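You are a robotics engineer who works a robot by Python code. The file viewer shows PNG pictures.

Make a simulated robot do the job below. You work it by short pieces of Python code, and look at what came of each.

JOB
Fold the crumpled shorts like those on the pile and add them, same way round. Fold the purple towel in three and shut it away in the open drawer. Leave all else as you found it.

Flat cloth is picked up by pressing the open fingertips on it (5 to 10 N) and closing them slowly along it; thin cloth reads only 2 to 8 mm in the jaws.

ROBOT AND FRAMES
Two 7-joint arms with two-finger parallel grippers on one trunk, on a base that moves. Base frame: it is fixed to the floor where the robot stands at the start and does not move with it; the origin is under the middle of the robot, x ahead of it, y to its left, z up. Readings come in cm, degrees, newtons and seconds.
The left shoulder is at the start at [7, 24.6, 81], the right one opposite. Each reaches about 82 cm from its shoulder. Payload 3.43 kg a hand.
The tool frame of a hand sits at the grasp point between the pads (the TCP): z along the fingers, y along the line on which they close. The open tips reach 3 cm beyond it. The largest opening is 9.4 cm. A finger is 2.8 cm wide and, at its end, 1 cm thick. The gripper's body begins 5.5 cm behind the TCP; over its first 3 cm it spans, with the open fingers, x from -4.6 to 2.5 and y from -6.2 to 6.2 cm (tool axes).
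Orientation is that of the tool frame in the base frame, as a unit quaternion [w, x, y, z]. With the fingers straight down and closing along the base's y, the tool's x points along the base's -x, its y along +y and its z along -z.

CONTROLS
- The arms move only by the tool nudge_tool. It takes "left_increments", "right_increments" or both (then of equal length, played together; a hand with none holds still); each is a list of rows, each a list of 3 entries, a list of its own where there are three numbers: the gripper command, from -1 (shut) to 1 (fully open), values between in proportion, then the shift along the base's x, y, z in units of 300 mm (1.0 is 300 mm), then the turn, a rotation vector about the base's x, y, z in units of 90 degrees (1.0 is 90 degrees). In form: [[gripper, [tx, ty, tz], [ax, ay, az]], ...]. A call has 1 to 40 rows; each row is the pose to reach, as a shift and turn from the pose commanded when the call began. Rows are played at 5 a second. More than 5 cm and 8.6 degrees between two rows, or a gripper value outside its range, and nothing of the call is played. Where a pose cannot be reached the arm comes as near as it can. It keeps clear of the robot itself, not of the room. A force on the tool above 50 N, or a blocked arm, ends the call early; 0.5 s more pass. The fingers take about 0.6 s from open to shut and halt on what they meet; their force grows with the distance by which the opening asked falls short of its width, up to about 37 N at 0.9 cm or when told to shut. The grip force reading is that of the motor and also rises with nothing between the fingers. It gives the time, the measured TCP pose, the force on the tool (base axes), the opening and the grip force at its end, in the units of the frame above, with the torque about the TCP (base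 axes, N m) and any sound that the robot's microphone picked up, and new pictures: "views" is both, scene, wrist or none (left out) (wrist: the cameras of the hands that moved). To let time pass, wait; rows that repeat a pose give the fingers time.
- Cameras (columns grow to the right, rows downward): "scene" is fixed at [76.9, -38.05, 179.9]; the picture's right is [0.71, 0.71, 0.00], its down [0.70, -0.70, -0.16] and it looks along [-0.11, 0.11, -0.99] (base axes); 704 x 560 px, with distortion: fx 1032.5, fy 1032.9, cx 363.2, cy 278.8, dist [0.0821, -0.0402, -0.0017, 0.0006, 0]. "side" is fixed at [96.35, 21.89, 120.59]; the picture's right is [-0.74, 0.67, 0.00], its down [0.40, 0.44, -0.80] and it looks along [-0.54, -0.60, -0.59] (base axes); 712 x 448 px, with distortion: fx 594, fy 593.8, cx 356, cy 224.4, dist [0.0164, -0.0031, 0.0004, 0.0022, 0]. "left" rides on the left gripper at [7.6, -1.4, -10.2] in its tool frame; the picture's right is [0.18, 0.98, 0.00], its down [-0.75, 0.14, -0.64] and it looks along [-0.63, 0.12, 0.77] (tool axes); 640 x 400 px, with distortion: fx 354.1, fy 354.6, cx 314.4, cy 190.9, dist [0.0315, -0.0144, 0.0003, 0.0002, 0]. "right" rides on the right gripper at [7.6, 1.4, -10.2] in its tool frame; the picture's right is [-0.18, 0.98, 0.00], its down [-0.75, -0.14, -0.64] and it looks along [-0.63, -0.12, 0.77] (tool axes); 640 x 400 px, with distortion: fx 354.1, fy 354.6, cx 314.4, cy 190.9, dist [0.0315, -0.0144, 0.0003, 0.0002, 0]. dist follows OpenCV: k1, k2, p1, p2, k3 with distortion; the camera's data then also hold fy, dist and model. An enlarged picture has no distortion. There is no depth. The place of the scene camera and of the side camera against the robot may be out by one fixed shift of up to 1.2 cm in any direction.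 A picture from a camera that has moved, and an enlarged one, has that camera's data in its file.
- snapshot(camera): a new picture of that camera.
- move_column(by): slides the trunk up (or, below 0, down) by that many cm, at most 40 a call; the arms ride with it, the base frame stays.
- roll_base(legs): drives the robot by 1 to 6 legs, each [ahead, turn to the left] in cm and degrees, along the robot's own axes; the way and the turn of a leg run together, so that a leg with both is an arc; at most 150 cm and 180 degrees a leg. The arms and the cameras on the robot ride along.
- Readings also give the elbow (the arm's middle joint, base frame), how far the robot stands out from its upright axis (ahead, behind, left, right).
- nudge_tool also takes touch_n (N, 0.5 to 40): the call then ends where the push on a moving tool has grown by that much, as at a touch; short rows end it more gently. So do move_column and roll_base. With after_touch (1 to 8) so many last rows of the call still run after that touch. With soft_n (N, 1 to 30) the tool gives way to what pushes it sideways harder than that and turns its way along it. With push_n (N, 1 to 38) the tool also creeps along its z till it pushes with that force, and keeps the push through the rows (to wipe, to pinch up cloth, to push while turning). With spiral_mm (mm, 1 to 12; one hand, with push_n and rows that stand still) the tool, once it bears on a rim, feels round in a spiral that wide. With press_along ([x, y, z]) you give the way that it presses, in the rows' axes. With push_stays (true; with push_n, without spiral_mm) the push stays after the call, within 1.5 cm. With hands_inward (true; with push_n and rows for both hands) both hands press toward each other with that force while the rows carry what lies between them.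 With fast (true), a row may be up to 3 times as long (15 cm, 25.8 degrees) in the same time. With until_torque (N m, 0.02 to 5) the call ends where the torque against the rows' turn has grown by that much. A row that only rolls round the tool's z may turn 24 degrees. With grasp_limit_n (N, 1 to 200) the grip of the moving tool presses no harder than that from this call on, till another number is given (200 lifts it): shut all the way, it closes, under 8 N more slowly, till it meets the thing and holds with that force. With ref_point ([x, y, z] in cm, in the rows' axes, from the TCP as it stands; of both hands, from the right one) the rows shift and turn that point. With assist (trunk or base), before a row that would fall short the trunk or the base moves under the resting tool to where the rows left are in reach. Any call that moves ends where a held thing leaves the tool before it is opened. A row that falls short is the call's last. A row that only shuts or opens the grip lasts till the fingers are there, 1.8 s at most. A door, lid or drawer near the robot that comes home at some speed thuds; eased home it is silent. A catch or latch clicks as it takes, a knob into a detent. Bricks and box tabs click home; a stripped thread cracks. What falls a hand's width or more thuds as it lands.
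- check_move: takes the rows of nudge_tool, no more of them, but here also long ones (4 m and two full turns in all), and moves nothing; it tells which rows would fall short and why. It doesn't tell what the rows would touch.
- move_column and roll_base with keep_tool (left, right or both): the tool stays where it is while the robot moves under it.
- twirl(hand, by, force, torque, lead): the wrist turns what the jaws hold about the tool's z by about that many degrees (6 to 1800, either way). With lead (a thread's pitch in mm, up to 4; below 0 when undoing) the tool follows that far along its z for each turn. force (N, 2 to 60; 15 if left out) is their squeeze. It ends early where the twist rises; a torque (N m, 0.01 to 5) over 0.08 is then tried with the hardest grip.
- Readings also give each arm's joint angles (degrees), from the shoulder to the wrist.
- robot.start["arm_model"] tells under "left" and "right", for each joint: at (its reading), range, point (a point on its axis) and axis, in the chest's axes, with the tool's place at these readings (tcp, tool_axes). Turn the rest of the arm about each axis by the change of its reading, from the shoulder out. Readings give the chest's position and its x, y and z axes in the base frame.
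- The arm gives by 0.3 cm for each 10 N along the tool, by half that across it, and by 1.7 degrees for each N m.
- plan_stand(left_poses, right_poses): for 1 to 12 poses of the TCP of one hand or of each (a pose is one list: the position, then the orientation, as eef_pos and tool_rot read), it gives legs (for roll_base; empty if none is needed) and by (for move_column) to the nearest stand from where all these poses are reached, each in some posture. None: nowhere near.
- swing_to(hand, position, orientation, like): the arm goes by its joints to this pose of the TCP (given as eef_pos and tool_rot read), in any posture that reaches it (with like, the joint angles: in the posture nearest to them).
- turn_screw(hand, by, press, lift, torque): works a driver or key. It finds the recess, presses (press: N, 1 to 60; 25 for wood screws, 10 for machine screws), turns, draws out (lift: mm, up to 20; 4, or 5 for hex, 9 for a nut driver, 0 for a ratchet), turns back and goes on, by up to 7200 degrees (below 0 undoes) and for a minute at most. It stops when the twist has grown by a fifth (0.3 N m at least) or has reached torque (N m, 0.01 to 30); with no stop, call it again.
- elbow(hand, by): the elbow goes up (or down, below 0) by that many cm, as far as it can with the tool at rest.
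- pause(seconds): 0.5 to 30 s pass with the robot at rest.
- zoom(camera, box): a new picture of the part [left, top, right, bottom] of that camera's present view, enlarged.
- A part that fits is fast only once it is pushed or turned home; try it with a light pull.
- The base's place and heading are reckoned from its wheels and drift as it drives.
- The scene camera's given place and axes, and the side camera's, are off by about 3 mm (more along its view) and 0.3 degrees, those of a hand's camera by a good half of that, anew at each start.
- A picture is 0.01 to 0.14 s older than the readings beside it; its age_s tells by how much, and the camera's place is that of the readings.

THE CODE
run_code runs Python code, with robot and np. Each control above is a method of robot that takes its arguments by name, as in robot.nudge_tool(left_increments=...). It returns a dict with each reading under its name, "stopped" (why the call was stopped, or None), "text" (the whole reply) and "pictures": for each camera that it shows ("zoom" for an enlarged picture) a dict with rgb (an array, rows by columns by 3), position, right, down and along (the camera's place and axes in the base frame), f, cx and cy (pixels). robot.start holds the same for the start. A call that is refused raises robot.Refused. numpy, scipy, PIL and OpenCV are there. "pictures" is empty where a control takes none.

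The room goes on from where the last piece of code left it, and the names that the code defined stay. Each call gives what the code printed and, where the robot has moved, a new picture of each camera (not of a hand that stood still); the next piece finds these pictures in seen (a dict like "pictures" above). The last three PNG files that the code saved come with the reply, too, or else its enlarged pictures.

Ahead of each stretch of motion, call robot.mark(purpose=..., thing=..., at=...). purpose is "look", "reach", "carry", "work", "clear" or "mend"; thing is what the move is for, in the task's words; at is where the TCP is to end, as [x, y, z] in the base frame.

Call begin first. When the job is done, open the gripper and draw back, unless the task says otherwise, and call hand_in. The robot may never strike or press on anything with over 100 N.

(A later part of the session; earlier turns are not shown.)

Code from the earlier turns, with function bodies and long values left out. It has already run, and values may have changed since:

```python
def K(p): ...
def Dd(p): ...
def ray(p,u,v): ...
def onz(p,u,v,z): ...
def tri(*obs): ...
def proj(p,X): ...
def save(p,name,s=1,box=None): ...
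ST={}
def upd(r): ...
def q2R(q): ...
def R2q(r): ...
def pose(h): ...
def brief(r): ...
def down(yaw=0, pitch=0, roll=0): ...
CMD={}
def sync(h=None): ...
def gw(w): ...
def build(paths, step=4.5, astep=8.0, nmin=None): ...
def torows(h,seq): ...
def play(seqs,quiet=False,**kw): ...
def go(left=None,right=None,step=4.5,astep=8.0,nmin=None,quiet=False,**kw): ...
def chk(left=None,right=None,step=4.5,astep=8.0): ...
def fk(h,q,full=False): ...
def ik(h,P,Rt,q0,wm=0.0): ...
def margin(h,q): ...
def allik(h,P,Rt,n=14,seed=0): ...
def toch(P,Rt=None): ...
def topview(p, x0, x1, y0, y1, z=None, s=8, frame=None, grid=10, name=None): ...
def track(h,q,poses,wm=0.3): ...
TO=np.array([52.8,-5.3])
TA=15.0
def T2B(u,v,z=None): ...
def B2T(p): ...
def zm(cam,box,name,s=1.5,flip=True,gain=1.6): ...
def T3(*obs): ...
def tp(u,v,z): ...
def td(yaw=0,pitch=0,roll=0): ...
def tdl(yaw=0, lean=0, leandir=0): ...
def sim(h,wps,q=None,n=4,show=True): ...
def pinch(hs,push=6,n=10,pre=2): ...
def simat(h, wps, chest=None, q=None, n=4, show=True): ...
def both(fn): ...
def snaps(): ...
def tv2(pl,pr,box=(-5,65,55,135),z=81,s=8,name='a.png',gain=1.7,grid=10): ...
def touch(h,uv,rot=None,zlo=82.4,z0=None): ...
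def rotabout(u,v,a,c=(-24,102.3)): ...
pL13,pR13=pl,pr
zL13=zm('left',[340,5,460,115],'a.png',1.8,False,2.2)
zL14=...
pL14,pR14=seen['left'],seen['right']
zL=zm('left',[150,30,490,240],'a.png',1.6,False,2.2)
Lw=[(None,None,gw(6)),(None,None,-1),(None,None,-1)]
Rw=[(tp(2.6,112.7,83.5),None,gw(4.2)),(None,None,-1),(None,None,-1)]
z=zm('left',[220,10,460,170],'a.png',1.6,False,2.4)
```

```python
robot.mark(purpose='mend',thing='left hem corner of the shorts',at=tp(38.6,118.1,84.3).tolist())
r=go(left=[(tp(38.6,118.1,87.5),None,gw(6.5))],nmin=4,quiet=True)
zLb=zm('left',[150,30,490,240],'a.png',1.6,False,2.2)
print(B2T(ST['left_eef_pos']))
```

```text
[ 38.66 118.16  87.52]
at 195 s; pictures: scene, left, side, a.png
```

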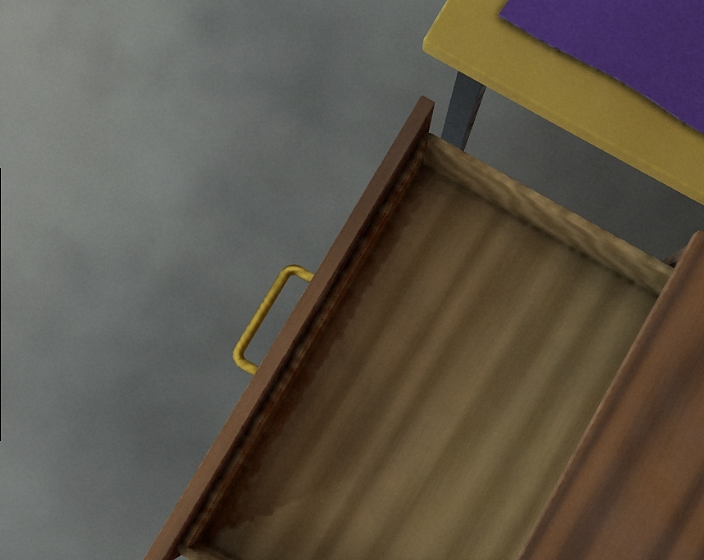

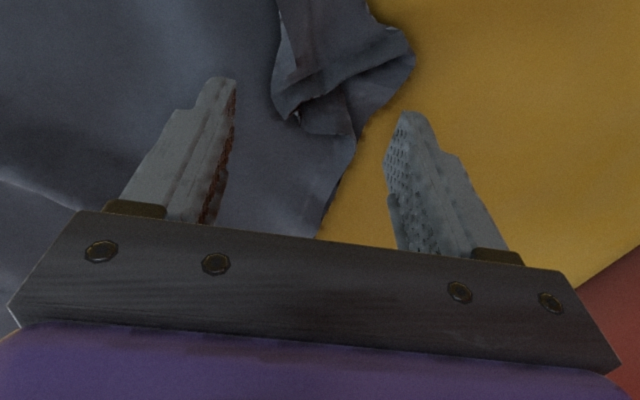

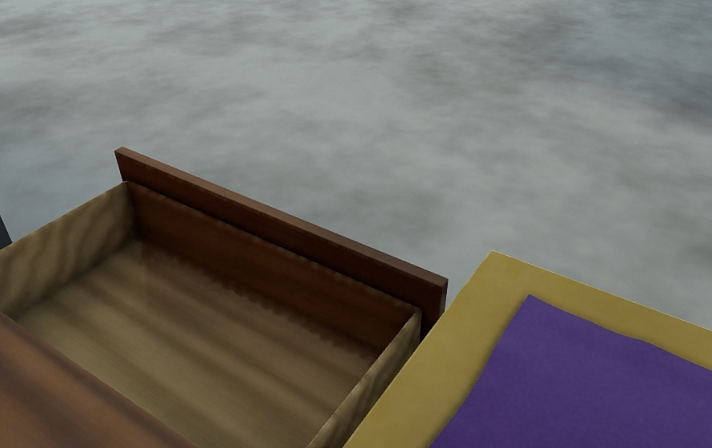

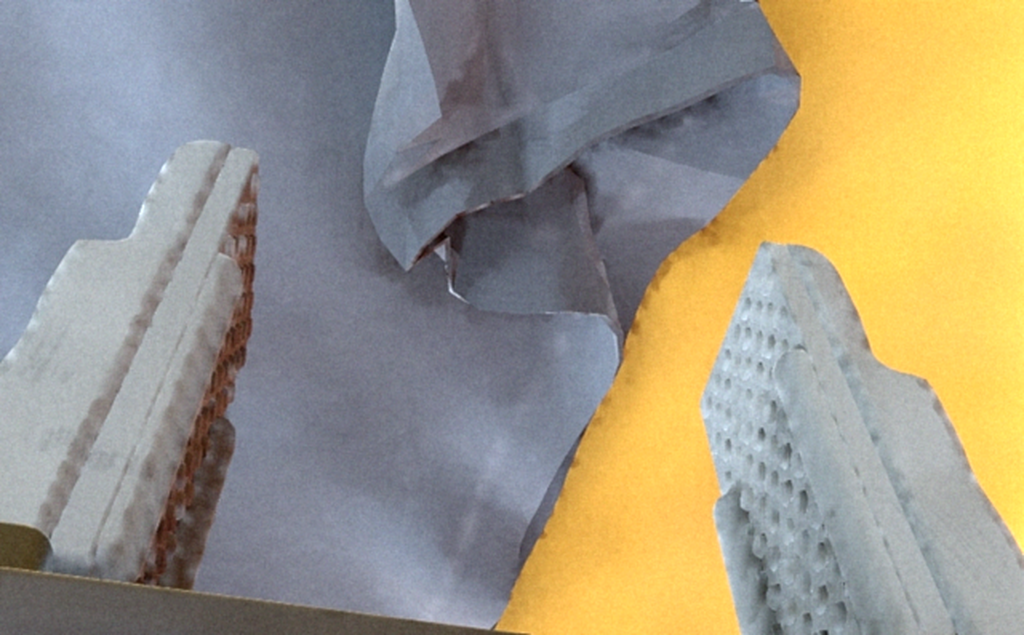

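```python
pLb=robot.snapshot(camera='left')['pictures']['left']
a=topview(pLb,32,48,110,126,z=82,s=45,frame=(TO,TA),grid=2);save(np.clip(a*2.3,0,255),'a.png')
print(T3((z,862/1.6,240/1.6),(zLb,800/1.6,77/1.6)),T3((z,353/1.6,293/1.6),(zLb,441/1.6,115/1.6)))
```

```text
(array([ 42.27, 122.04,  83.14]), [0.01, 0.01]) (array([ 37.73, 119.97,  82.96]), [0.0, 0.0])
at 195 s; pictures: a.png
```

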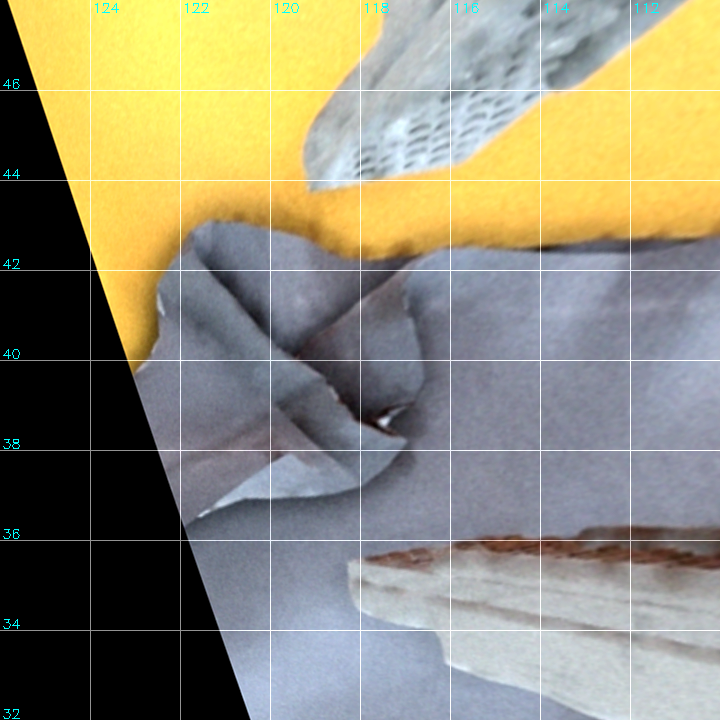

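```python
Lw=[(tp(38.5,118.6,86.5),tdl(-103,4,0),gw(6)),(tp(38.4,118.6,84.05),tdl(-103,4,0),gw(6))]
c=chk(left=Lw)
r=go(left=Lw,step=1.5,quiet=True);print(B2T(ST['left_eef_pos']),ST['left_ft_force'])
z=zm('left',[150,30,490,240],'a.png',1.4,False,2.2)
r=go(left=[(None,None,-1),(None,None,-1)],nmin=[4,1])
z=zm('left',[150,30,490,240],'b.png',1.4,False,2.2)
```

```text
every row is in reach
[ 38.4  118.65  84.12] [-0.2, -0.2, -0.1]
stopped: None t 200.8 base [3.29, 87.25, 14.8] chest [3.18, 87.29, 125.1]
left [59.2, 119.23, 84.07] [0.02, 0.693, 0.72, 0.029] F [-0.1, -0.1, 0.0] w 0.36 ff 13.9 elb [28.0, 126.3, 116.5] J [73.6, 19.0, 77.3, 51.1, -72.8, -74.1, -47.0]
right [26.15, 104.31, 83.6] [-0.001, 0.794, -0.608, 0.003] F [0.4, 0.2, 4.4] w 0.6 ff 17.0 elb [40.8, 80.2, 120.7] J [84.3, -11.4, 56.0, 96.4, -81.9, -68.7, 41.3]
at 201 s; pictures: scene, left, side, a.png, b.png
```

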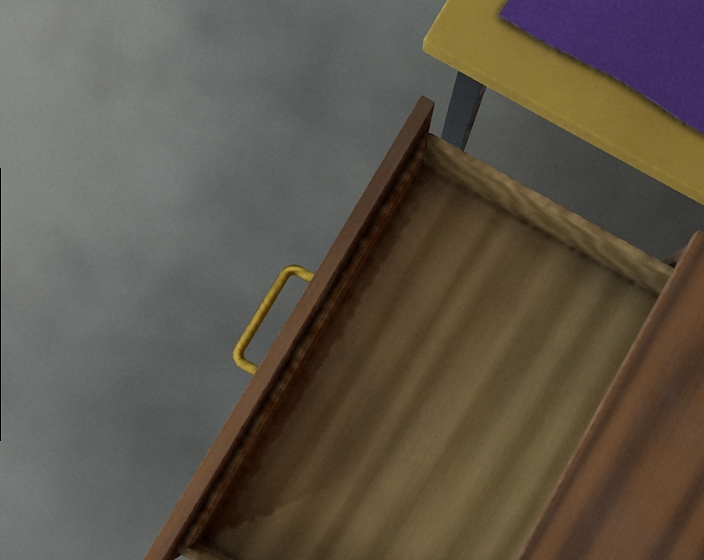

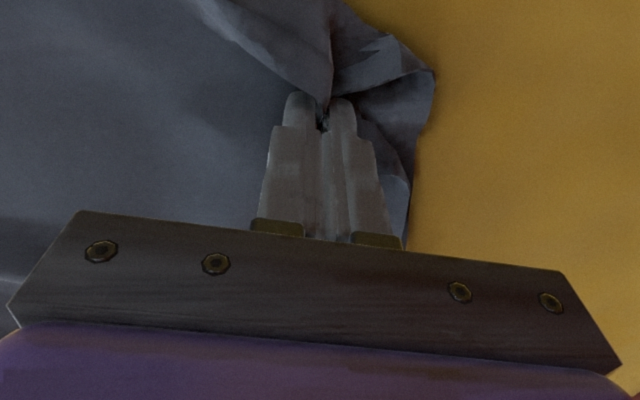

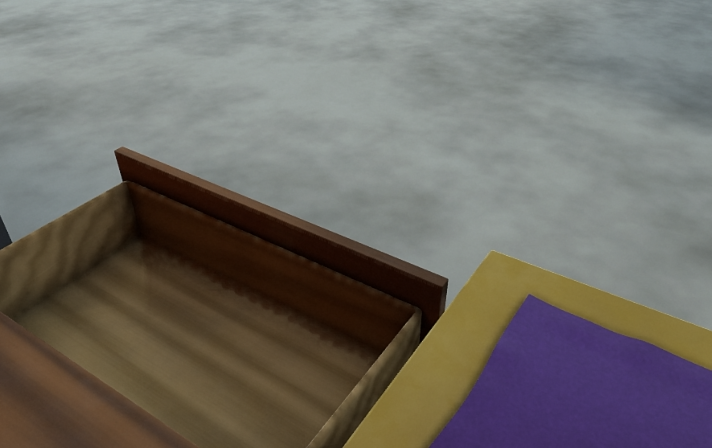

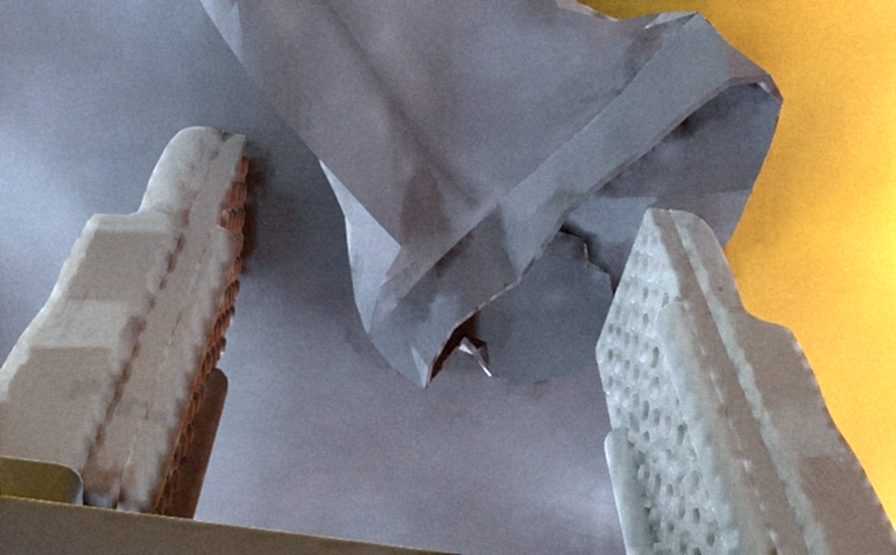

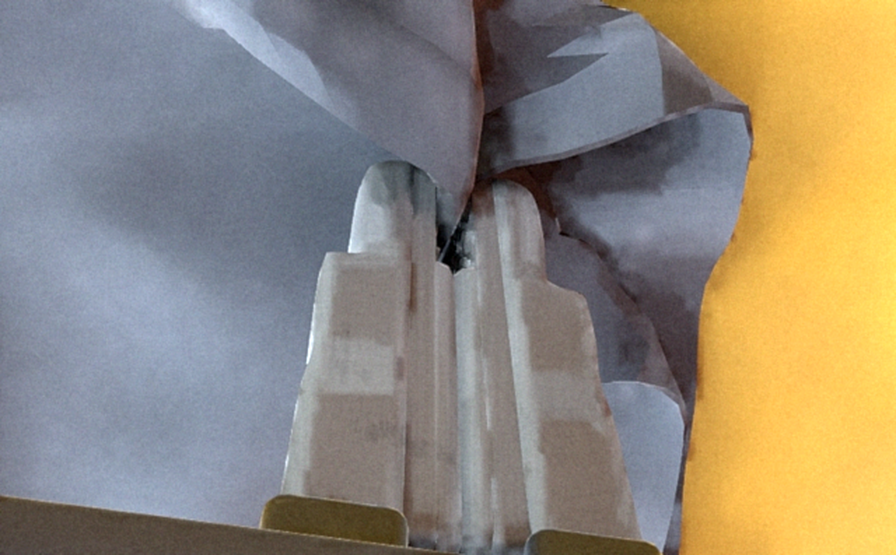

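```python
robot.mark(purpose='work',thing='folding the shorts leg on leg',at=tp(45,121,92).tolist())
r=go(left=[(tp(39.5,120,88),tdl(-100,8,0),-1),(tp(41,121,92),tdl(-95,14,0),-1)],right=[(tp(2.2,112.7,85.5),None,-1),(tp(1.5,112.5,88),None,-1)],step=1.5,quiet=True)
print(ST['left_ft_force'],ST['right_ft_force'],ST['left_width'],ST['right_width'])
r=go(left=[(tp(47,122,92),tdl(-95,18,0),-1)],step=0.4,touch_n=3.5)
print(B2T(ST['left_eef_pos']),B2T(ST['right_eef_pos']))
```

```text
[-4.3, -3.6, -1.7] [5.0, 2.4, 0.3] 0.4 0.6
stopped: stopped in row 5 (left hand): the force on the tool changed by as much as was asked; the commanded pose now lies on the row's line, as far along as the tool got t 204.3 base [3.29, 87.25, 14.8] chest [3.16, 87.32, 125.07]
left [61.71, 122.43, 91.98] [0.074, 0.634, 0.764, 0.098] F [-4.7, -3.7, -1.5] w 0.4 ff 14.9 elb [26.5, 130.3, 120.7] J [82.2, 27.9, 76.8, 63.7, -78.3, -71.2, -34.3]
right [25.62, 104.03, 88.13] [-0.01, 0.793, -0.609, 0.009] F [5.0, 3.0, 0.3] w 0.6 ff 16.5 elb [41.4, 79.8, 123.9] J [90.6, -10.1, 59.9, 103.3, -78.5, -72.1, 45.7]
[ 41.67 121.07  91.98] [  2.04 112.64  88.13]
at 205 s; pictures: scene, right, left, side
```

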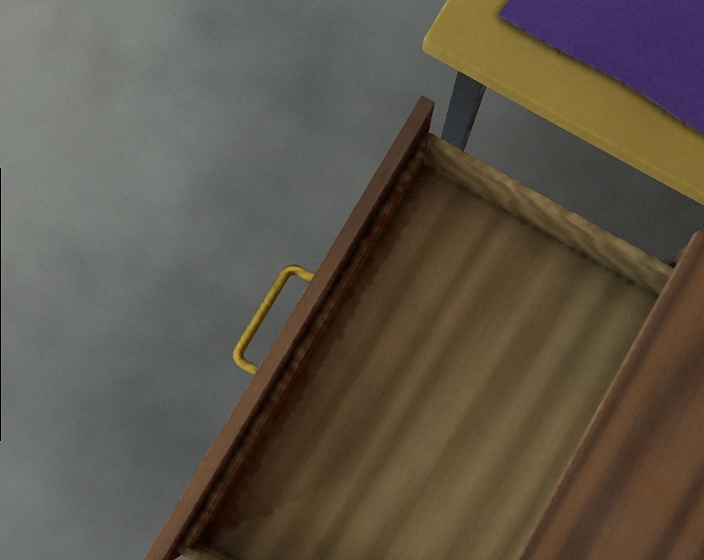

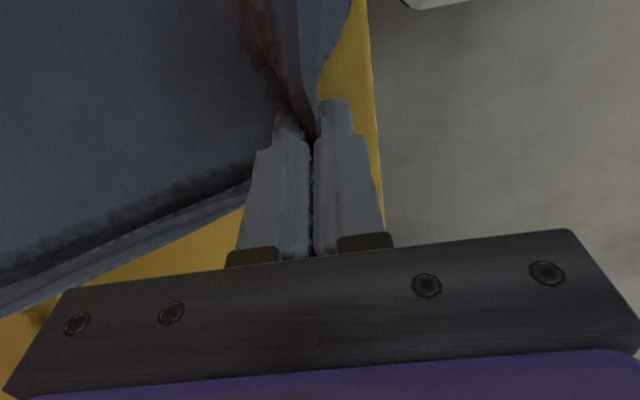

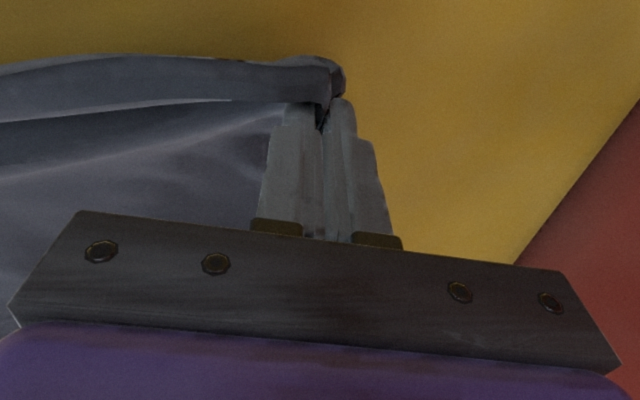

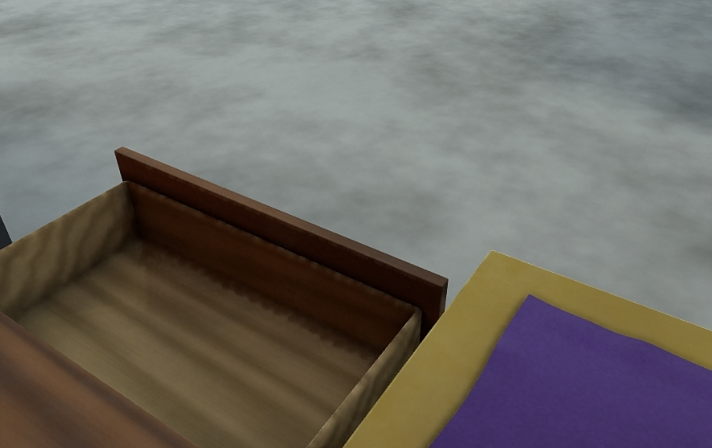

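```python
def attip(u,v,z,rot,g=None,d=2.6): return (tp(u,v,z)-d*rot.as_matrix()[:,2],rot,g)
def tipof(h,d=2.6):
    p,r_=pose(h);return B2T(p+d*r_.as_matrix()[:,2])
print(tipof('left'),tipof('right'),np.linalg.norm(tipof('left')-tipof('right')))
def foldpts(th):
    t=np.radians(th);f=th/180
    L=np.array([42.0,96.5+24.5*np.cos(t),82.3+17.5*np.sin(t)])
    W=np.array([2.3,96.7+15.9*np.cos(t),82.0+11.5*np.sin(t)])
    return L,W
def foldway(ths):
    Lw,Rw=[],[]
    for th in ths:
        L,W=foldpts(th)
        ln=np.interp(th,[20,80,180],[16,30,30]);ld=np.interp(th,[20,80,180],[0,-15,-35])
        Lw.append(attip(*L,tdl(-95,ln,ld),-1))
        Rw.append(attip(*W,tdl(90,np.interp(th,[20,90,180],[0,10,30]),90),-1))
        print(th,round(np.linalg.norm(L-W),1),end='; ')
    print();return Lw,Rw
Lw1,Rw1=foldway([35,50,65,80]);sim('left',Lw1);sim('right',Rw1);c=chk(Lw1,Rw1)
Lw2,Rw2=foldway([80,100,120,140,160,172,180])
simat('left',Lw2,chest=(-24,102.3,125,-35),q=np.array(ST['left_joint angles']));simat('right',Rw2,chest=(-24,102.3,125,-35),q=np.array(ST['right_joint angles']))
```

```text
[ 42.3  121.05  89.46] [  2.11 112.63  85.53] 41.2457299764643
35 40.5; 50 40.4; 65 40.3; 80 40.2; 
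left [ 41.13 116.63  94.79] [ 96.  23.  59.  72. -75. -59. -27.] err 0.00 margin 46
left [ 40.99 112.38  98.1 ] [100.  20.  58.  75. -76. -58. -21.] err 0.00 margin 43
left [ 40.86 107.08 100.49] [100.  16.  62.  75. -80. -59. -14.] err 0.00 margin 39
left [ 40.74 101.09 101.79] [ 98.  10.  67.  71. -84. -61.  -9.] err 0.00 margin 33
right [  2.3  109.63  91.19] [ 78.   6.  72. 113. -83. -90.  48.] err 0.00 margin 22
right [  2.3  106.73  93.4 ] [ 86.  12.  70. 121. -82. -84.  47.] err 0.00 margin 23
right [  2.3  103.13  95.01] [ 93.  19.  67. 129. -83. -77.  44.] err 0.00 margin 15
right [ 2.3  99.07 95.9 ] [ 98.  28.  62. 137. -86. -71.  40.] err 0.01 margin 7
every row is in reach
80 40.2; 100 40.2; 120 40.3; 140 40.5; 160 40.6; 172 40.7; 180 40.7; 
left [ 40.74 101.09 101.79] [ 106.   73.   61.  114. -100.  -74.   11.] err 0.00 margin 30
left [ 40.77  92.67 101.79] [106.  56.  60. 104. -96. -70.  18.] err 0.00 margin 32
left [40.8  84.76 99.71] [105.  39.  55.  92. -93. -62.  20.] err 0.00 margin 42
left [40.84 78.32 95.8 ] [101.  24.  51.  77. -89. -52.  18.] err 0.00 margin 47
left [40.89 74.15 90.54] [ 91.  15.  52.  61. -88. -47.  13.] err 0.00 margin 38
left [40.91 72.95 86.99] [ 84.  11.  54.  51. -89. -44.   8.] err 0.00 margin 34
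left [40.94 72.75 84.55] [ 80.   9.  55.  45. -89. -41.   5.] err 0.00 margin 32
right [ 2.3  99.07 95.9 ] [ 80.  -0.  78. 111. -76. -89.  14.] err 0.00 margin 23
right [ 2.3  93.39 95.87] [ 86.  11.  75. 117. -75. -78.   3.] err 0.00 margin 26
right [ 2.3  88.   94.45] [ 90.  21.  68. 119. -74. -66. -12.] err 0.00 margin 25
right [ 2.3  83.58 91.82] [ 91.  28.  62. 117. -71. -57. -28.] err 0.00 margin 26
right [ 2.3  80.64 88.28] [ 89.  31.  58. 111. -67. -50. -43.] err 0.00 margin 28
right [ 2.3  79.73 85.89] [ 86.  31.  56. 107. -63. -46. -52.] err 0.00 margin 34
right [ 2.3  79.5  84.25] [ 84.  31.  55. 104. -60. -44. -58.] err 0.00 margin 37
at 205 s; pictures: scene, side
```

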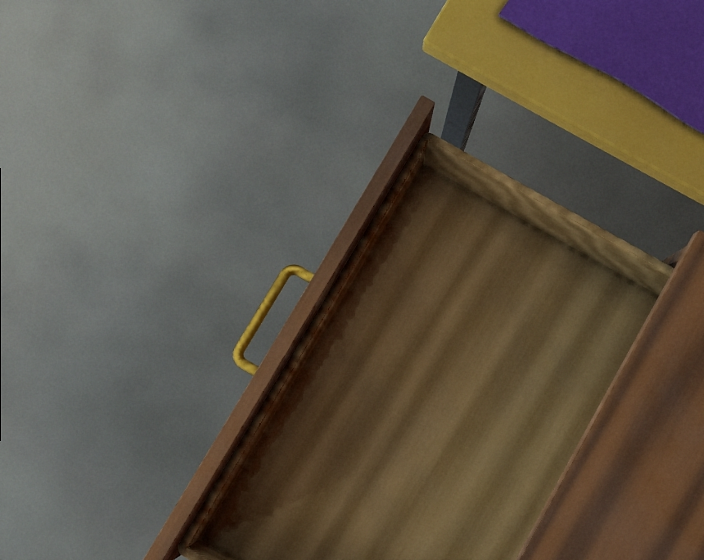

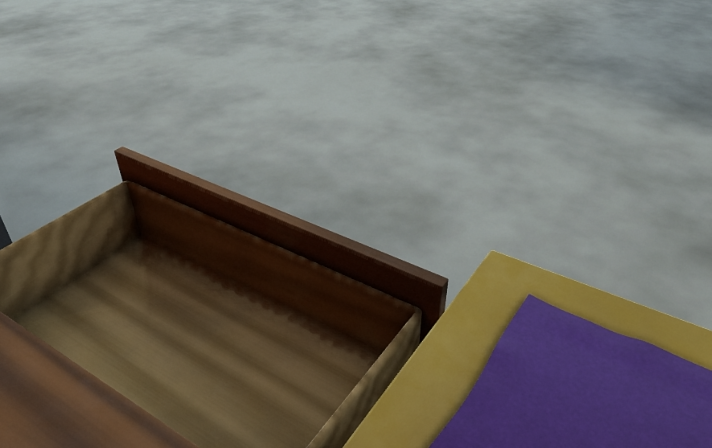

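```python
def foldpts(th):
    t=np.radians(th)
    L=np.array([42.0,96.5+24.5*np.cos(t),82.3+21.5*np.sin(t)])
    W=np.array([2.3,96.7+15.9*np.cos(t),82.0+13.3*np.sin(t)])
    return L,W
Lw1,Rw1=foldway([35,50,65,80]);c=chk(Lw1,Rw1)
if 'every row' in c['text']:
    robot.mark(purpose='work',thing='folding the shorts leg on leg',at=tp(41,72.7,84.6).tolist())
    r=go(left=Lw1,right=Rw1,step=2.0)
    if not r['stopped']:
        r=upd(robot.roll_base(legs=[[0,-35]],keep_tool='both'));sync();brief(r)
print(tipof('left'),tipof('right'))
```

```text
35 40.6; 50 40.6; 65 40.6; 80 40.6; 
every row is in reach
stopped: None t 208.2 base [3.29, 87.25, 14.8] chest [3.22, 87.32, 124.99]
left [66.07, 102.98, 105.76] [0.199, 0.623, 0.736, 0.174] F [-2.9, -1.1, -1.6] w 0.4 ff 14.2 elb [30.6, 123.8, 126.8] J [94.8, 12.9, 78.4, 73.0, -87.0, -71.8, -8.3]
right [29.77, 91.27, 97.79] [-0.054, 0.79, -0.609, -0.052] F [2.8, 2.1, 0.8] w 0.58 ff 15.4 elb [44.5, 61.7, 130.9] J [105.6, 26.7, 61.2, 137.9, -82.7, -67.7, 40.0]
stopped: None t 214.3 base [3.23, 86.84, -19.9] chest [3.21, 87.32, 124.94]
left [66.03, 103.18, 105.8] [0.201, 0.622, 0.737, 0.172] F [-3.2, -1.7, -1.6] w 0.4 ff 14.5 elb [37.0, 130.2, 126.5] J [104.9, 75.0, 69.0, 115.4, -94.4, -81.2, 9.8]
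right [29.73, 91.29, 97.81] [-0.051, 0.791, -0.607, -0.052] F [3.7, 2.0, 0.9] w 0.58 ff 15.5 elb [29.9, 56.6, 127.2] J [96.2, -4.2, 73.1, 111.6, -69.1, -74.5, 10.6]
[ 42.14 101.02 103.56] [ 2.76 99.64 95.24]
at 214 s; pictures: scene, right, left, side
```

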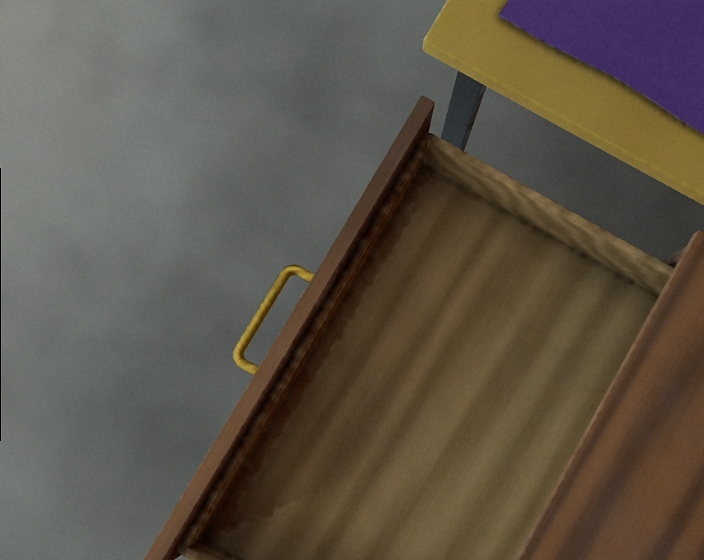

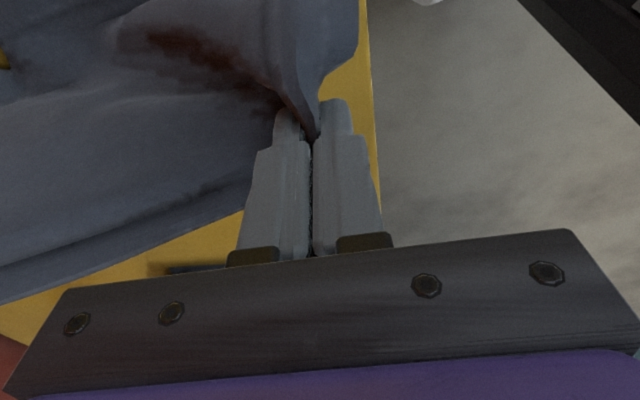

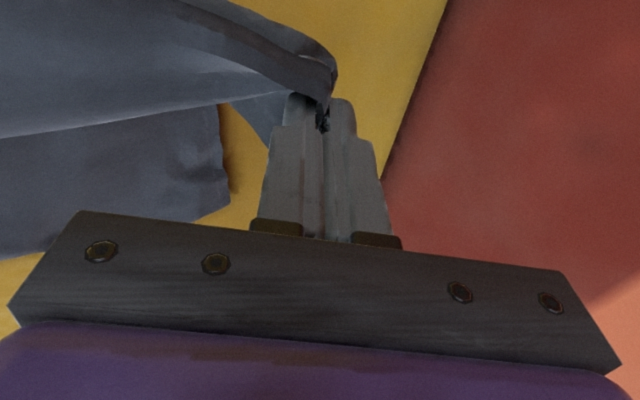

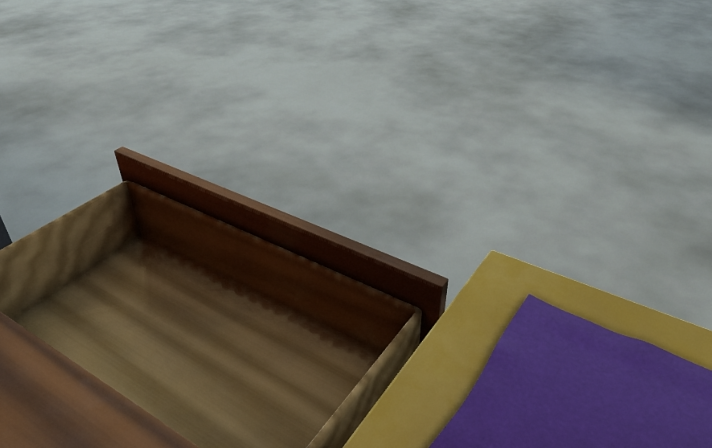

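```python
pl,pr=seen['left'],seen['right']
print(B2T(onz(pl,229,202,80.8)),B2T(onz(pl,218,106,80.8)),[B2T(onz(pr,*uv,80.3)) for uv in[(367,2),(373,100),(381,225)]])
print('before',B2T(onz(pR13,181,71,80.8)),[B2T(onz(pR14,*uv,80.3)) for uv in[(391,2),(418,244)]])
```

```text
[44.92 70.97 80.8 ] [44.54 87.14 80.8 ] [array([ -1.  , 100.74,  80.3 ]), array([ -0.94, 108.87,  80.3 ]), array([ -0.81, 127.62,  80.3 ])]
before [45.1  71.09 80.8 ] [array([ -0.78, 103.47,  80.3 ]), array([ -0.38, 128.97,  80.3 ])]
at 214 s; pictures: none, as the robot has not moved
```

```python
Lw2,Rw2=foldway([100,120,140,160,172,180]);c=chk(Lw2,Rw2)
if 'every row' in c['text']:
    r=go(left=Lw2,right=Rw2,step=2.0)
print(tipof('left'),tipof('right'))
```

```text
100 40.6; 120 40.6; 140 40.7; 160 40.7; 172 40.7; 180 40.7; 
every row is in reach
stopped: None t 219.8 base [3.23, 86.84, -19.9] chest [3.1, 87.3, 124.92]
left [73.38, 75.53, 84.71] [0.242, 0.62, 0.741, 0.087] F [-4.7, 0.0, 2.3] w 0.4 ff 14.4 elb [45.2, 101.8, 116.1] J [74.1, 12.1, 71.0, 45.9, -99.3, -47.8, 4.5]
right [34.55, 72.06, 84.5] [-0.161, 0.766, -0.588, -0.204] F [5.3, 1.9, 4.1] w 0.6 ff 16.2 elb [17.9, 39.6, 115.8] J [70.8, 37.0, 71.0, 104.7, -69.4, -57.0, -50.8]
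[41.86 72.01 82.45] [ 2.41 80.75 82.25]
at 220 s; pictures: scene, right, left, side
```

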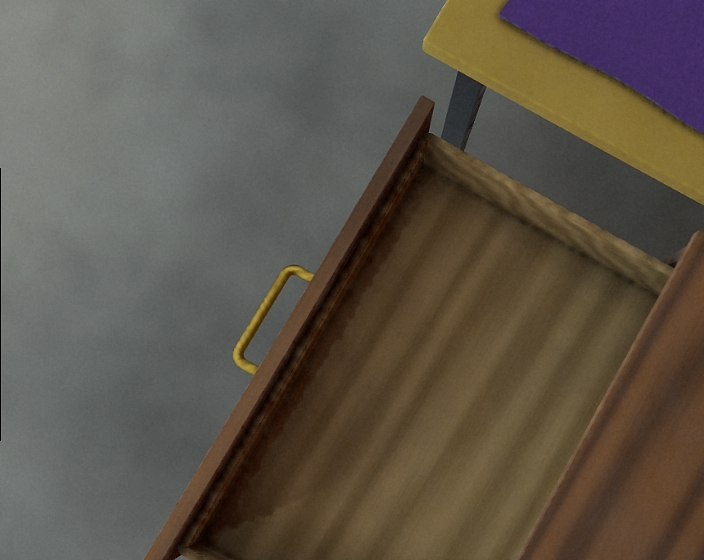

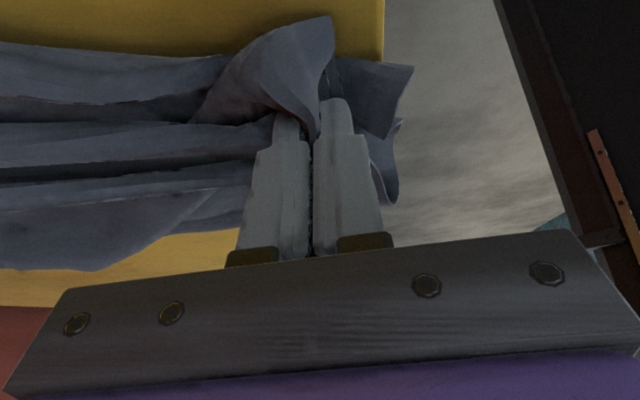

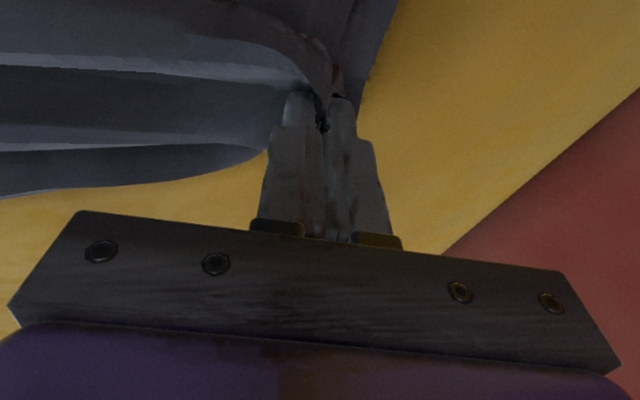

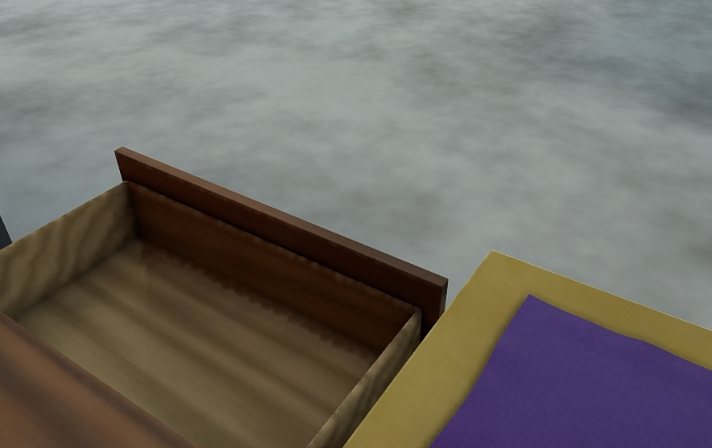

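```python
robot.mark(purpose='clear',thing='hem corner of the shorts',at=tp(28,108,108).tolist())
p=B2T(CMD['left'][0])
Lw=[(tp(p[0],p[1],p[2]+0.6),None,gw(4)),(tp(p[0],p[1]-0.5,92),tdl(-95,26,-35),gw(6)),(tp(24,104,112),tdl(-95,0,-35),1)]
c=chk(left=Lw)
r=go(left=Lw,nmin=[3,2,1])
pl=robot.snapshot(camera='left')['pictures']['left']
im=topview(pl,-6,52,62,106,z=81.5,s=15,frame=(TO,TA),grid=5);save(np.clip(im*1.9,0,255),'a.png')
z=zm('right',[180,0,460,230],'b.png',1.8,False,2.4)
```

```text
every row is in reach
stopped: None t 224.6 base [3.23, 86.84, -19.9] chest [3.19, 87.3, 124.96]
left [49.04, 101.34, 112.05] [-0.001, 0.642, 0.767, 0.001] F [0.3, -0.5, -0.3] w 9.36 ff 0.1 elb [34.9, 131.6, 128.2] J [120.1, 79.0, 70.1, 129.7, -41.3, -115.3, 28.4]
right [34.47, 72.09, 84.39] [-0.158, 0.767, -0.586, -0.207] F [2.6, 0.8, 4.5] w 0.56 ff 15.0 elb [17.9, 39.6, 115.8] J [70.6, 36.8, 70.9, 104.5, -69.2, -57.2, -51.0]
at 225 s; pictures: scene, left, side, a.png, b.png
```

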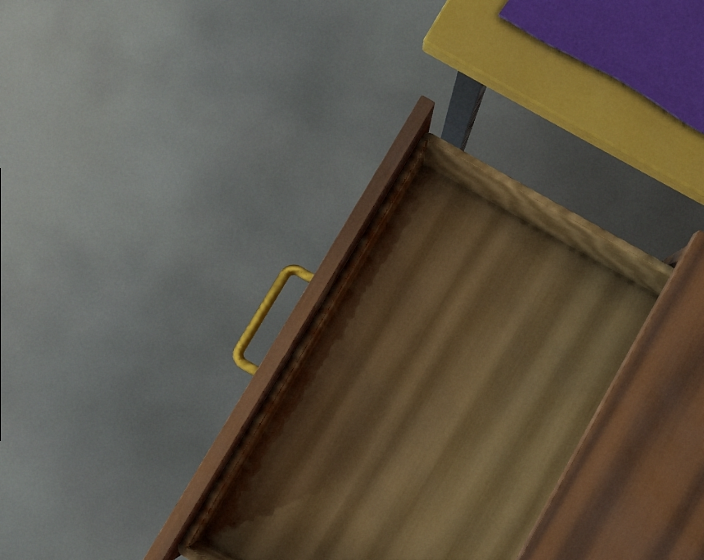

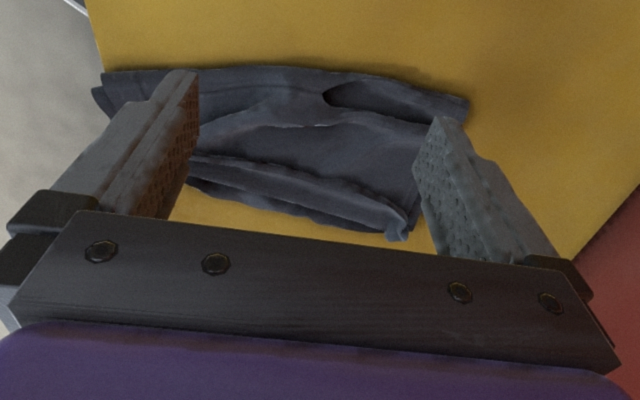

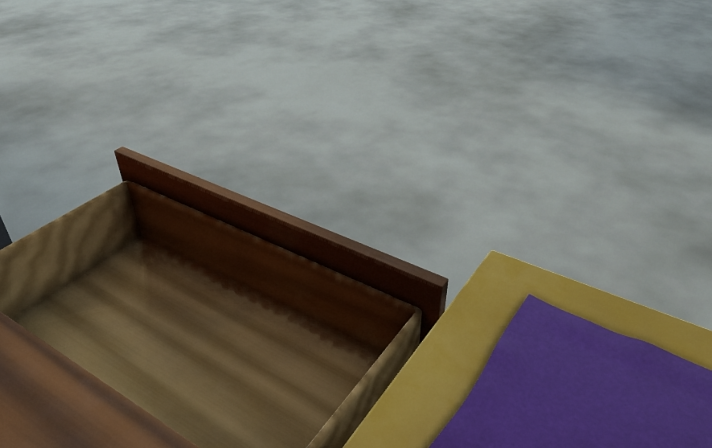

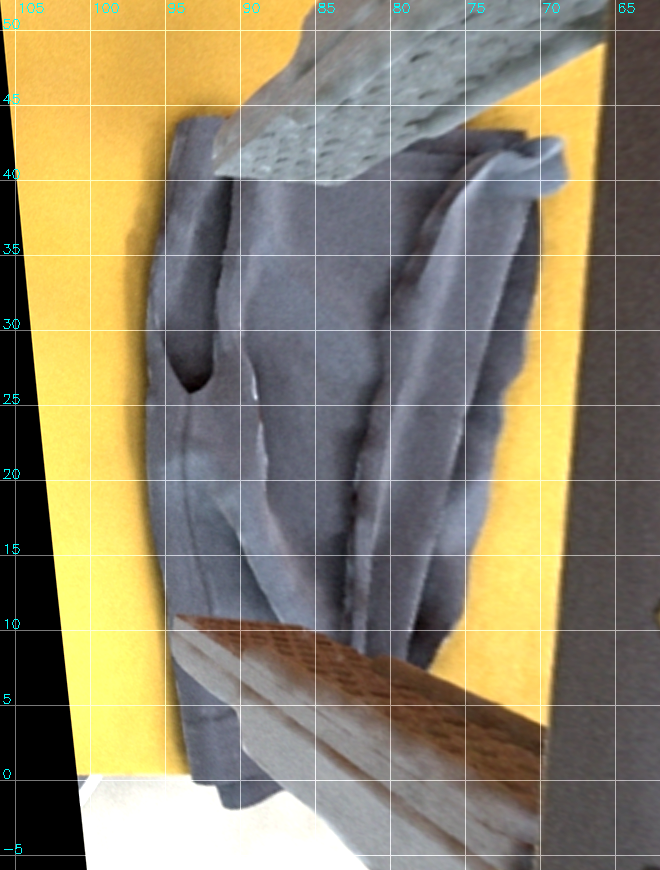

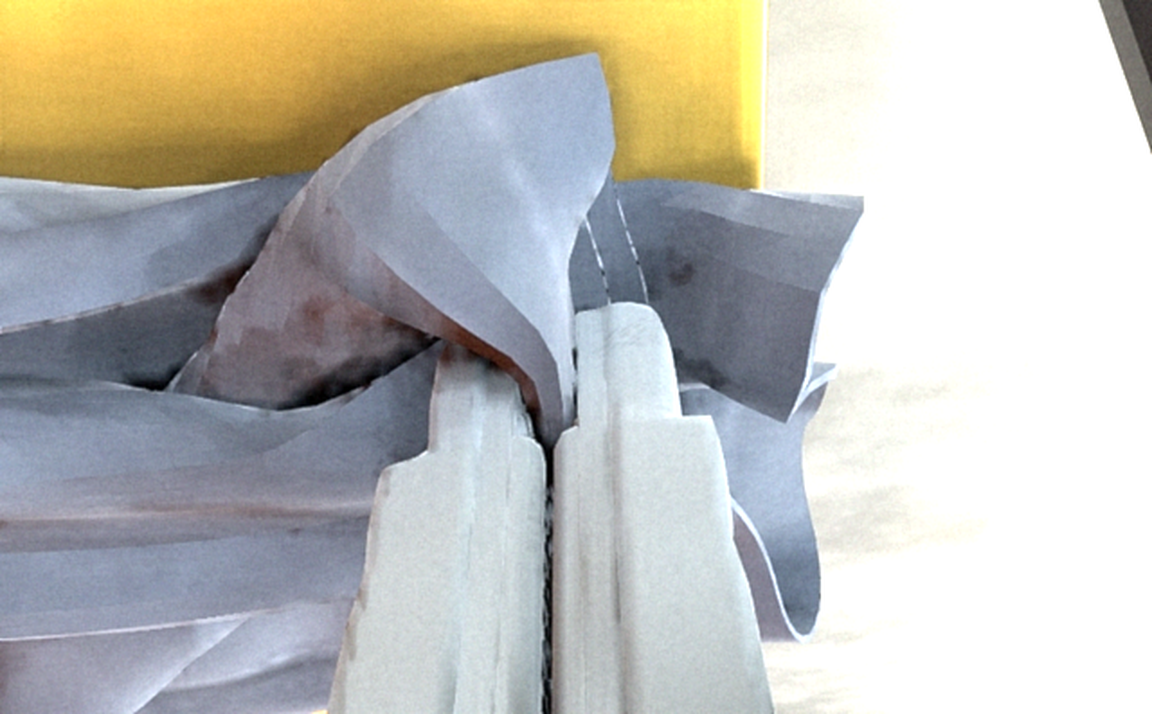

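```python
import time;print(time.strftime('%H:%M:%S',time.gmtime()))
robot.mark(purpose='mend',thing='rolled edge of the shorts',at=tp(1.5,81,92).tolist())
Rw=[attip(2.0,81.5,86,tdl(90,36,90),-1),attip(1.5,82,90,tdl(90,45,90),-1)]
Lw=[(tp(23,102,108),tdl(-108),1),(tp(22,100,105),tdl(-122),1)]
c=chk(Lw,Rw)
r=go(left=Lw,right=Rw,step=1.5,astep=4)
pl=robot.snapshot(camera='left')['pictures']['left']
z=zm('left',[150,20,470,230],'b.png',1.8,False,2.2)
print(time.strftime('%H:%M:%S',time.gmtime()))
```

```text
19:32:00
every row is in reach
stopped: None t 227.4 base [3.23, 86.84, -19.9] chest [3.2, 87.28, 124.86]
left [48.17, 96.99, 105.01] [-0.001, 0.804, 0.595, 0.0] F [0.0, -0.1, -0.2] w 9.36 ff 0.1 elb [38.3, 128.9, 127.3] J [106.3, 71.1, 71.3, 130.0, -56.5, -101.7, 2.5]
right [33.52, 72.49, 91.84] [-0.232, 0.733, -0.563, -0.303] F [3.2, 1.7, 0.8] w 0.56 ff 15.2 elb [14.8, 37.2, 117.0] J [71.0, 45.2, 78.0, 110.3, -49.3, -61.3, -61.4]
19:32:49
at 227 s; pictures: scene, right, left, side, b.png
```

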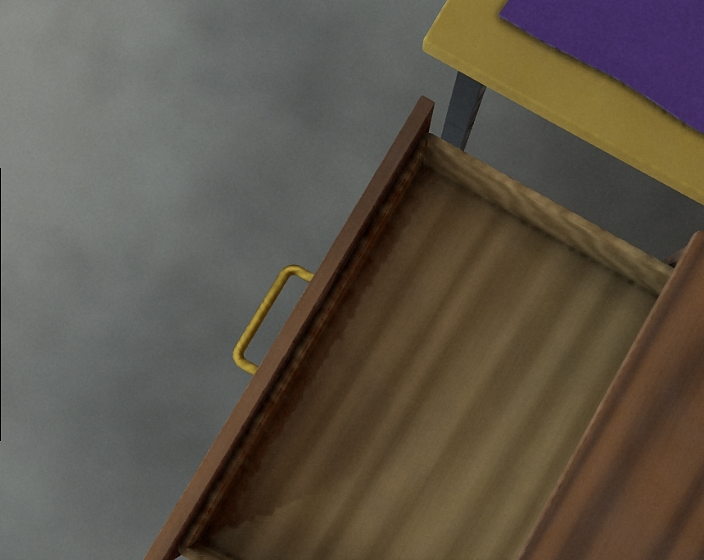

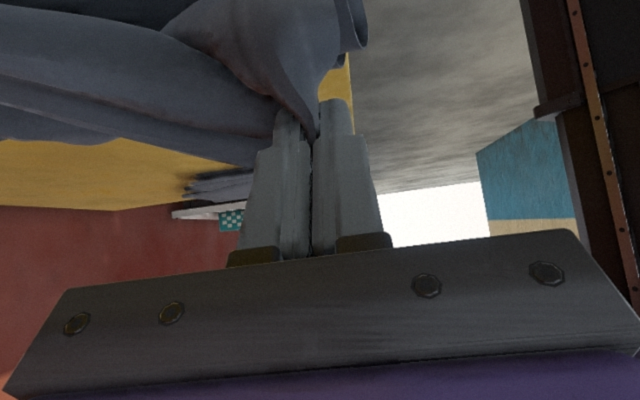

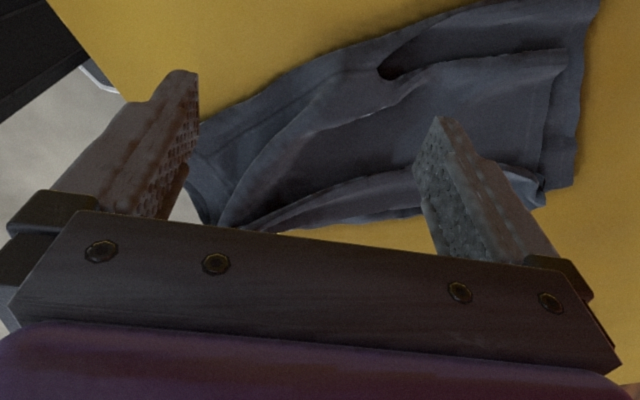

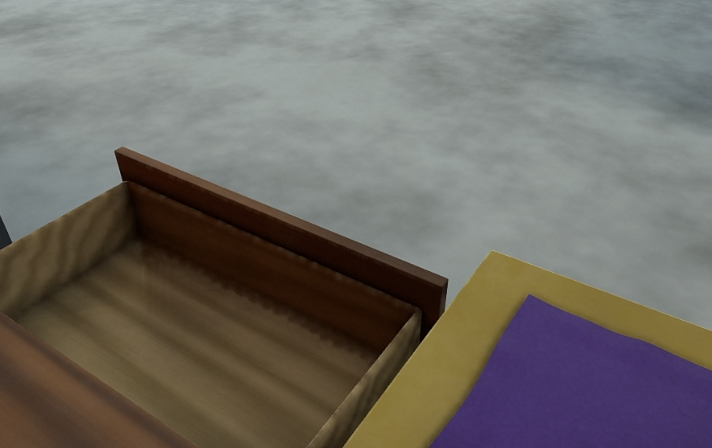

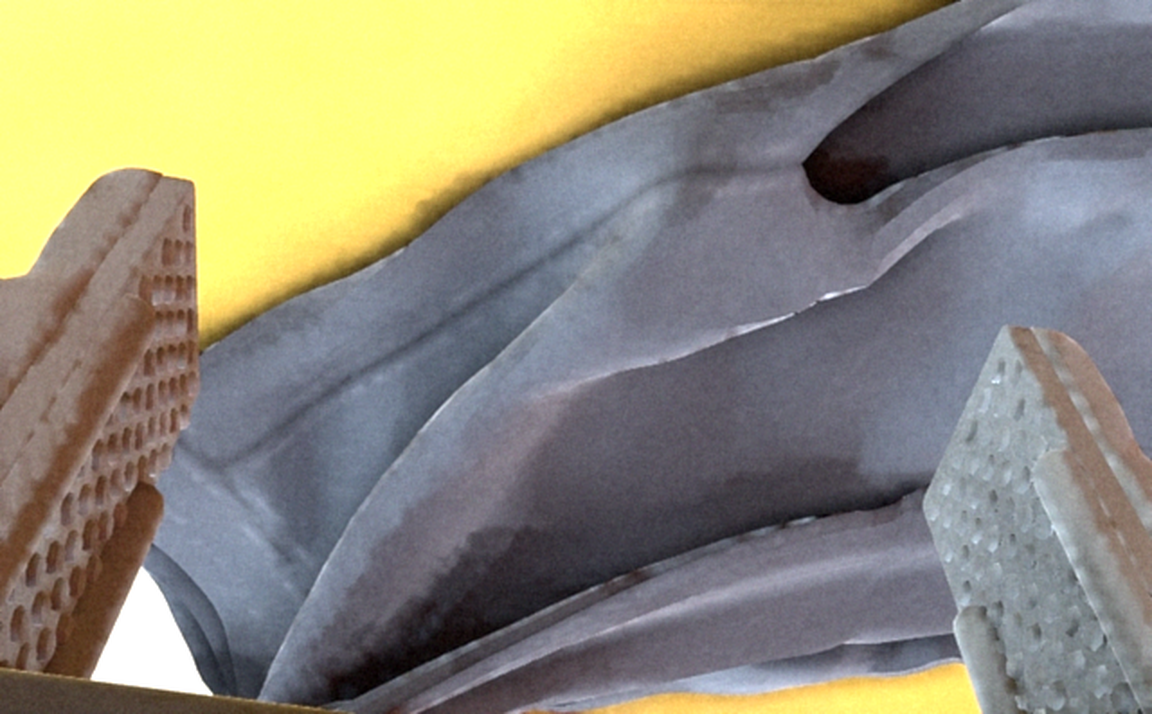

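```python
Rw=[attip(1.5,88,94,tdl(90,35,90),-1),attip(1.0,97,96,tdl(90,20,90),-1)]
Lw=[(tp(22,101,106),tdl(-140),1),(tp(22,103,108),tdl(-160),1)]
c=chk(Lw,Rw)
if 'every row' in c['text']:
    r=go(left=Lw,right=Rw,step=1.8,astep=5)
    z=zm('left',[150,20,470,230],'b.png',1.8,False,2.2)
```

```text
every row is in reach
stopped: None t 230.2 base [3.23, 86.84, -19.9] chest [3.21, 87.26, 124.87]
left [47.37, 99.88, 108.04] [0.0, 0.953, 0.302, 0.0] F [-0.2, -0.5, -0.8] w 9.36 ff 0.0 elb [35.5, 131.3, 127.0] J [109.4, 78.5, 74.2, 133.5, -50.0, -109.1, -35.4]
right [28.92, 87.76, 98.47] [-0.107, 0.781, -0.6, -0.138] F [2.2, 0.7, 0.3] w 0.56 ff 15.6 elb [27.7, 49.4, 125.9] J [93.7, 10.7, 72.7, 120.7, -72.1, -63.9, 0.0]
at 230 s; pictures: scene, right, left, side, b.png
```

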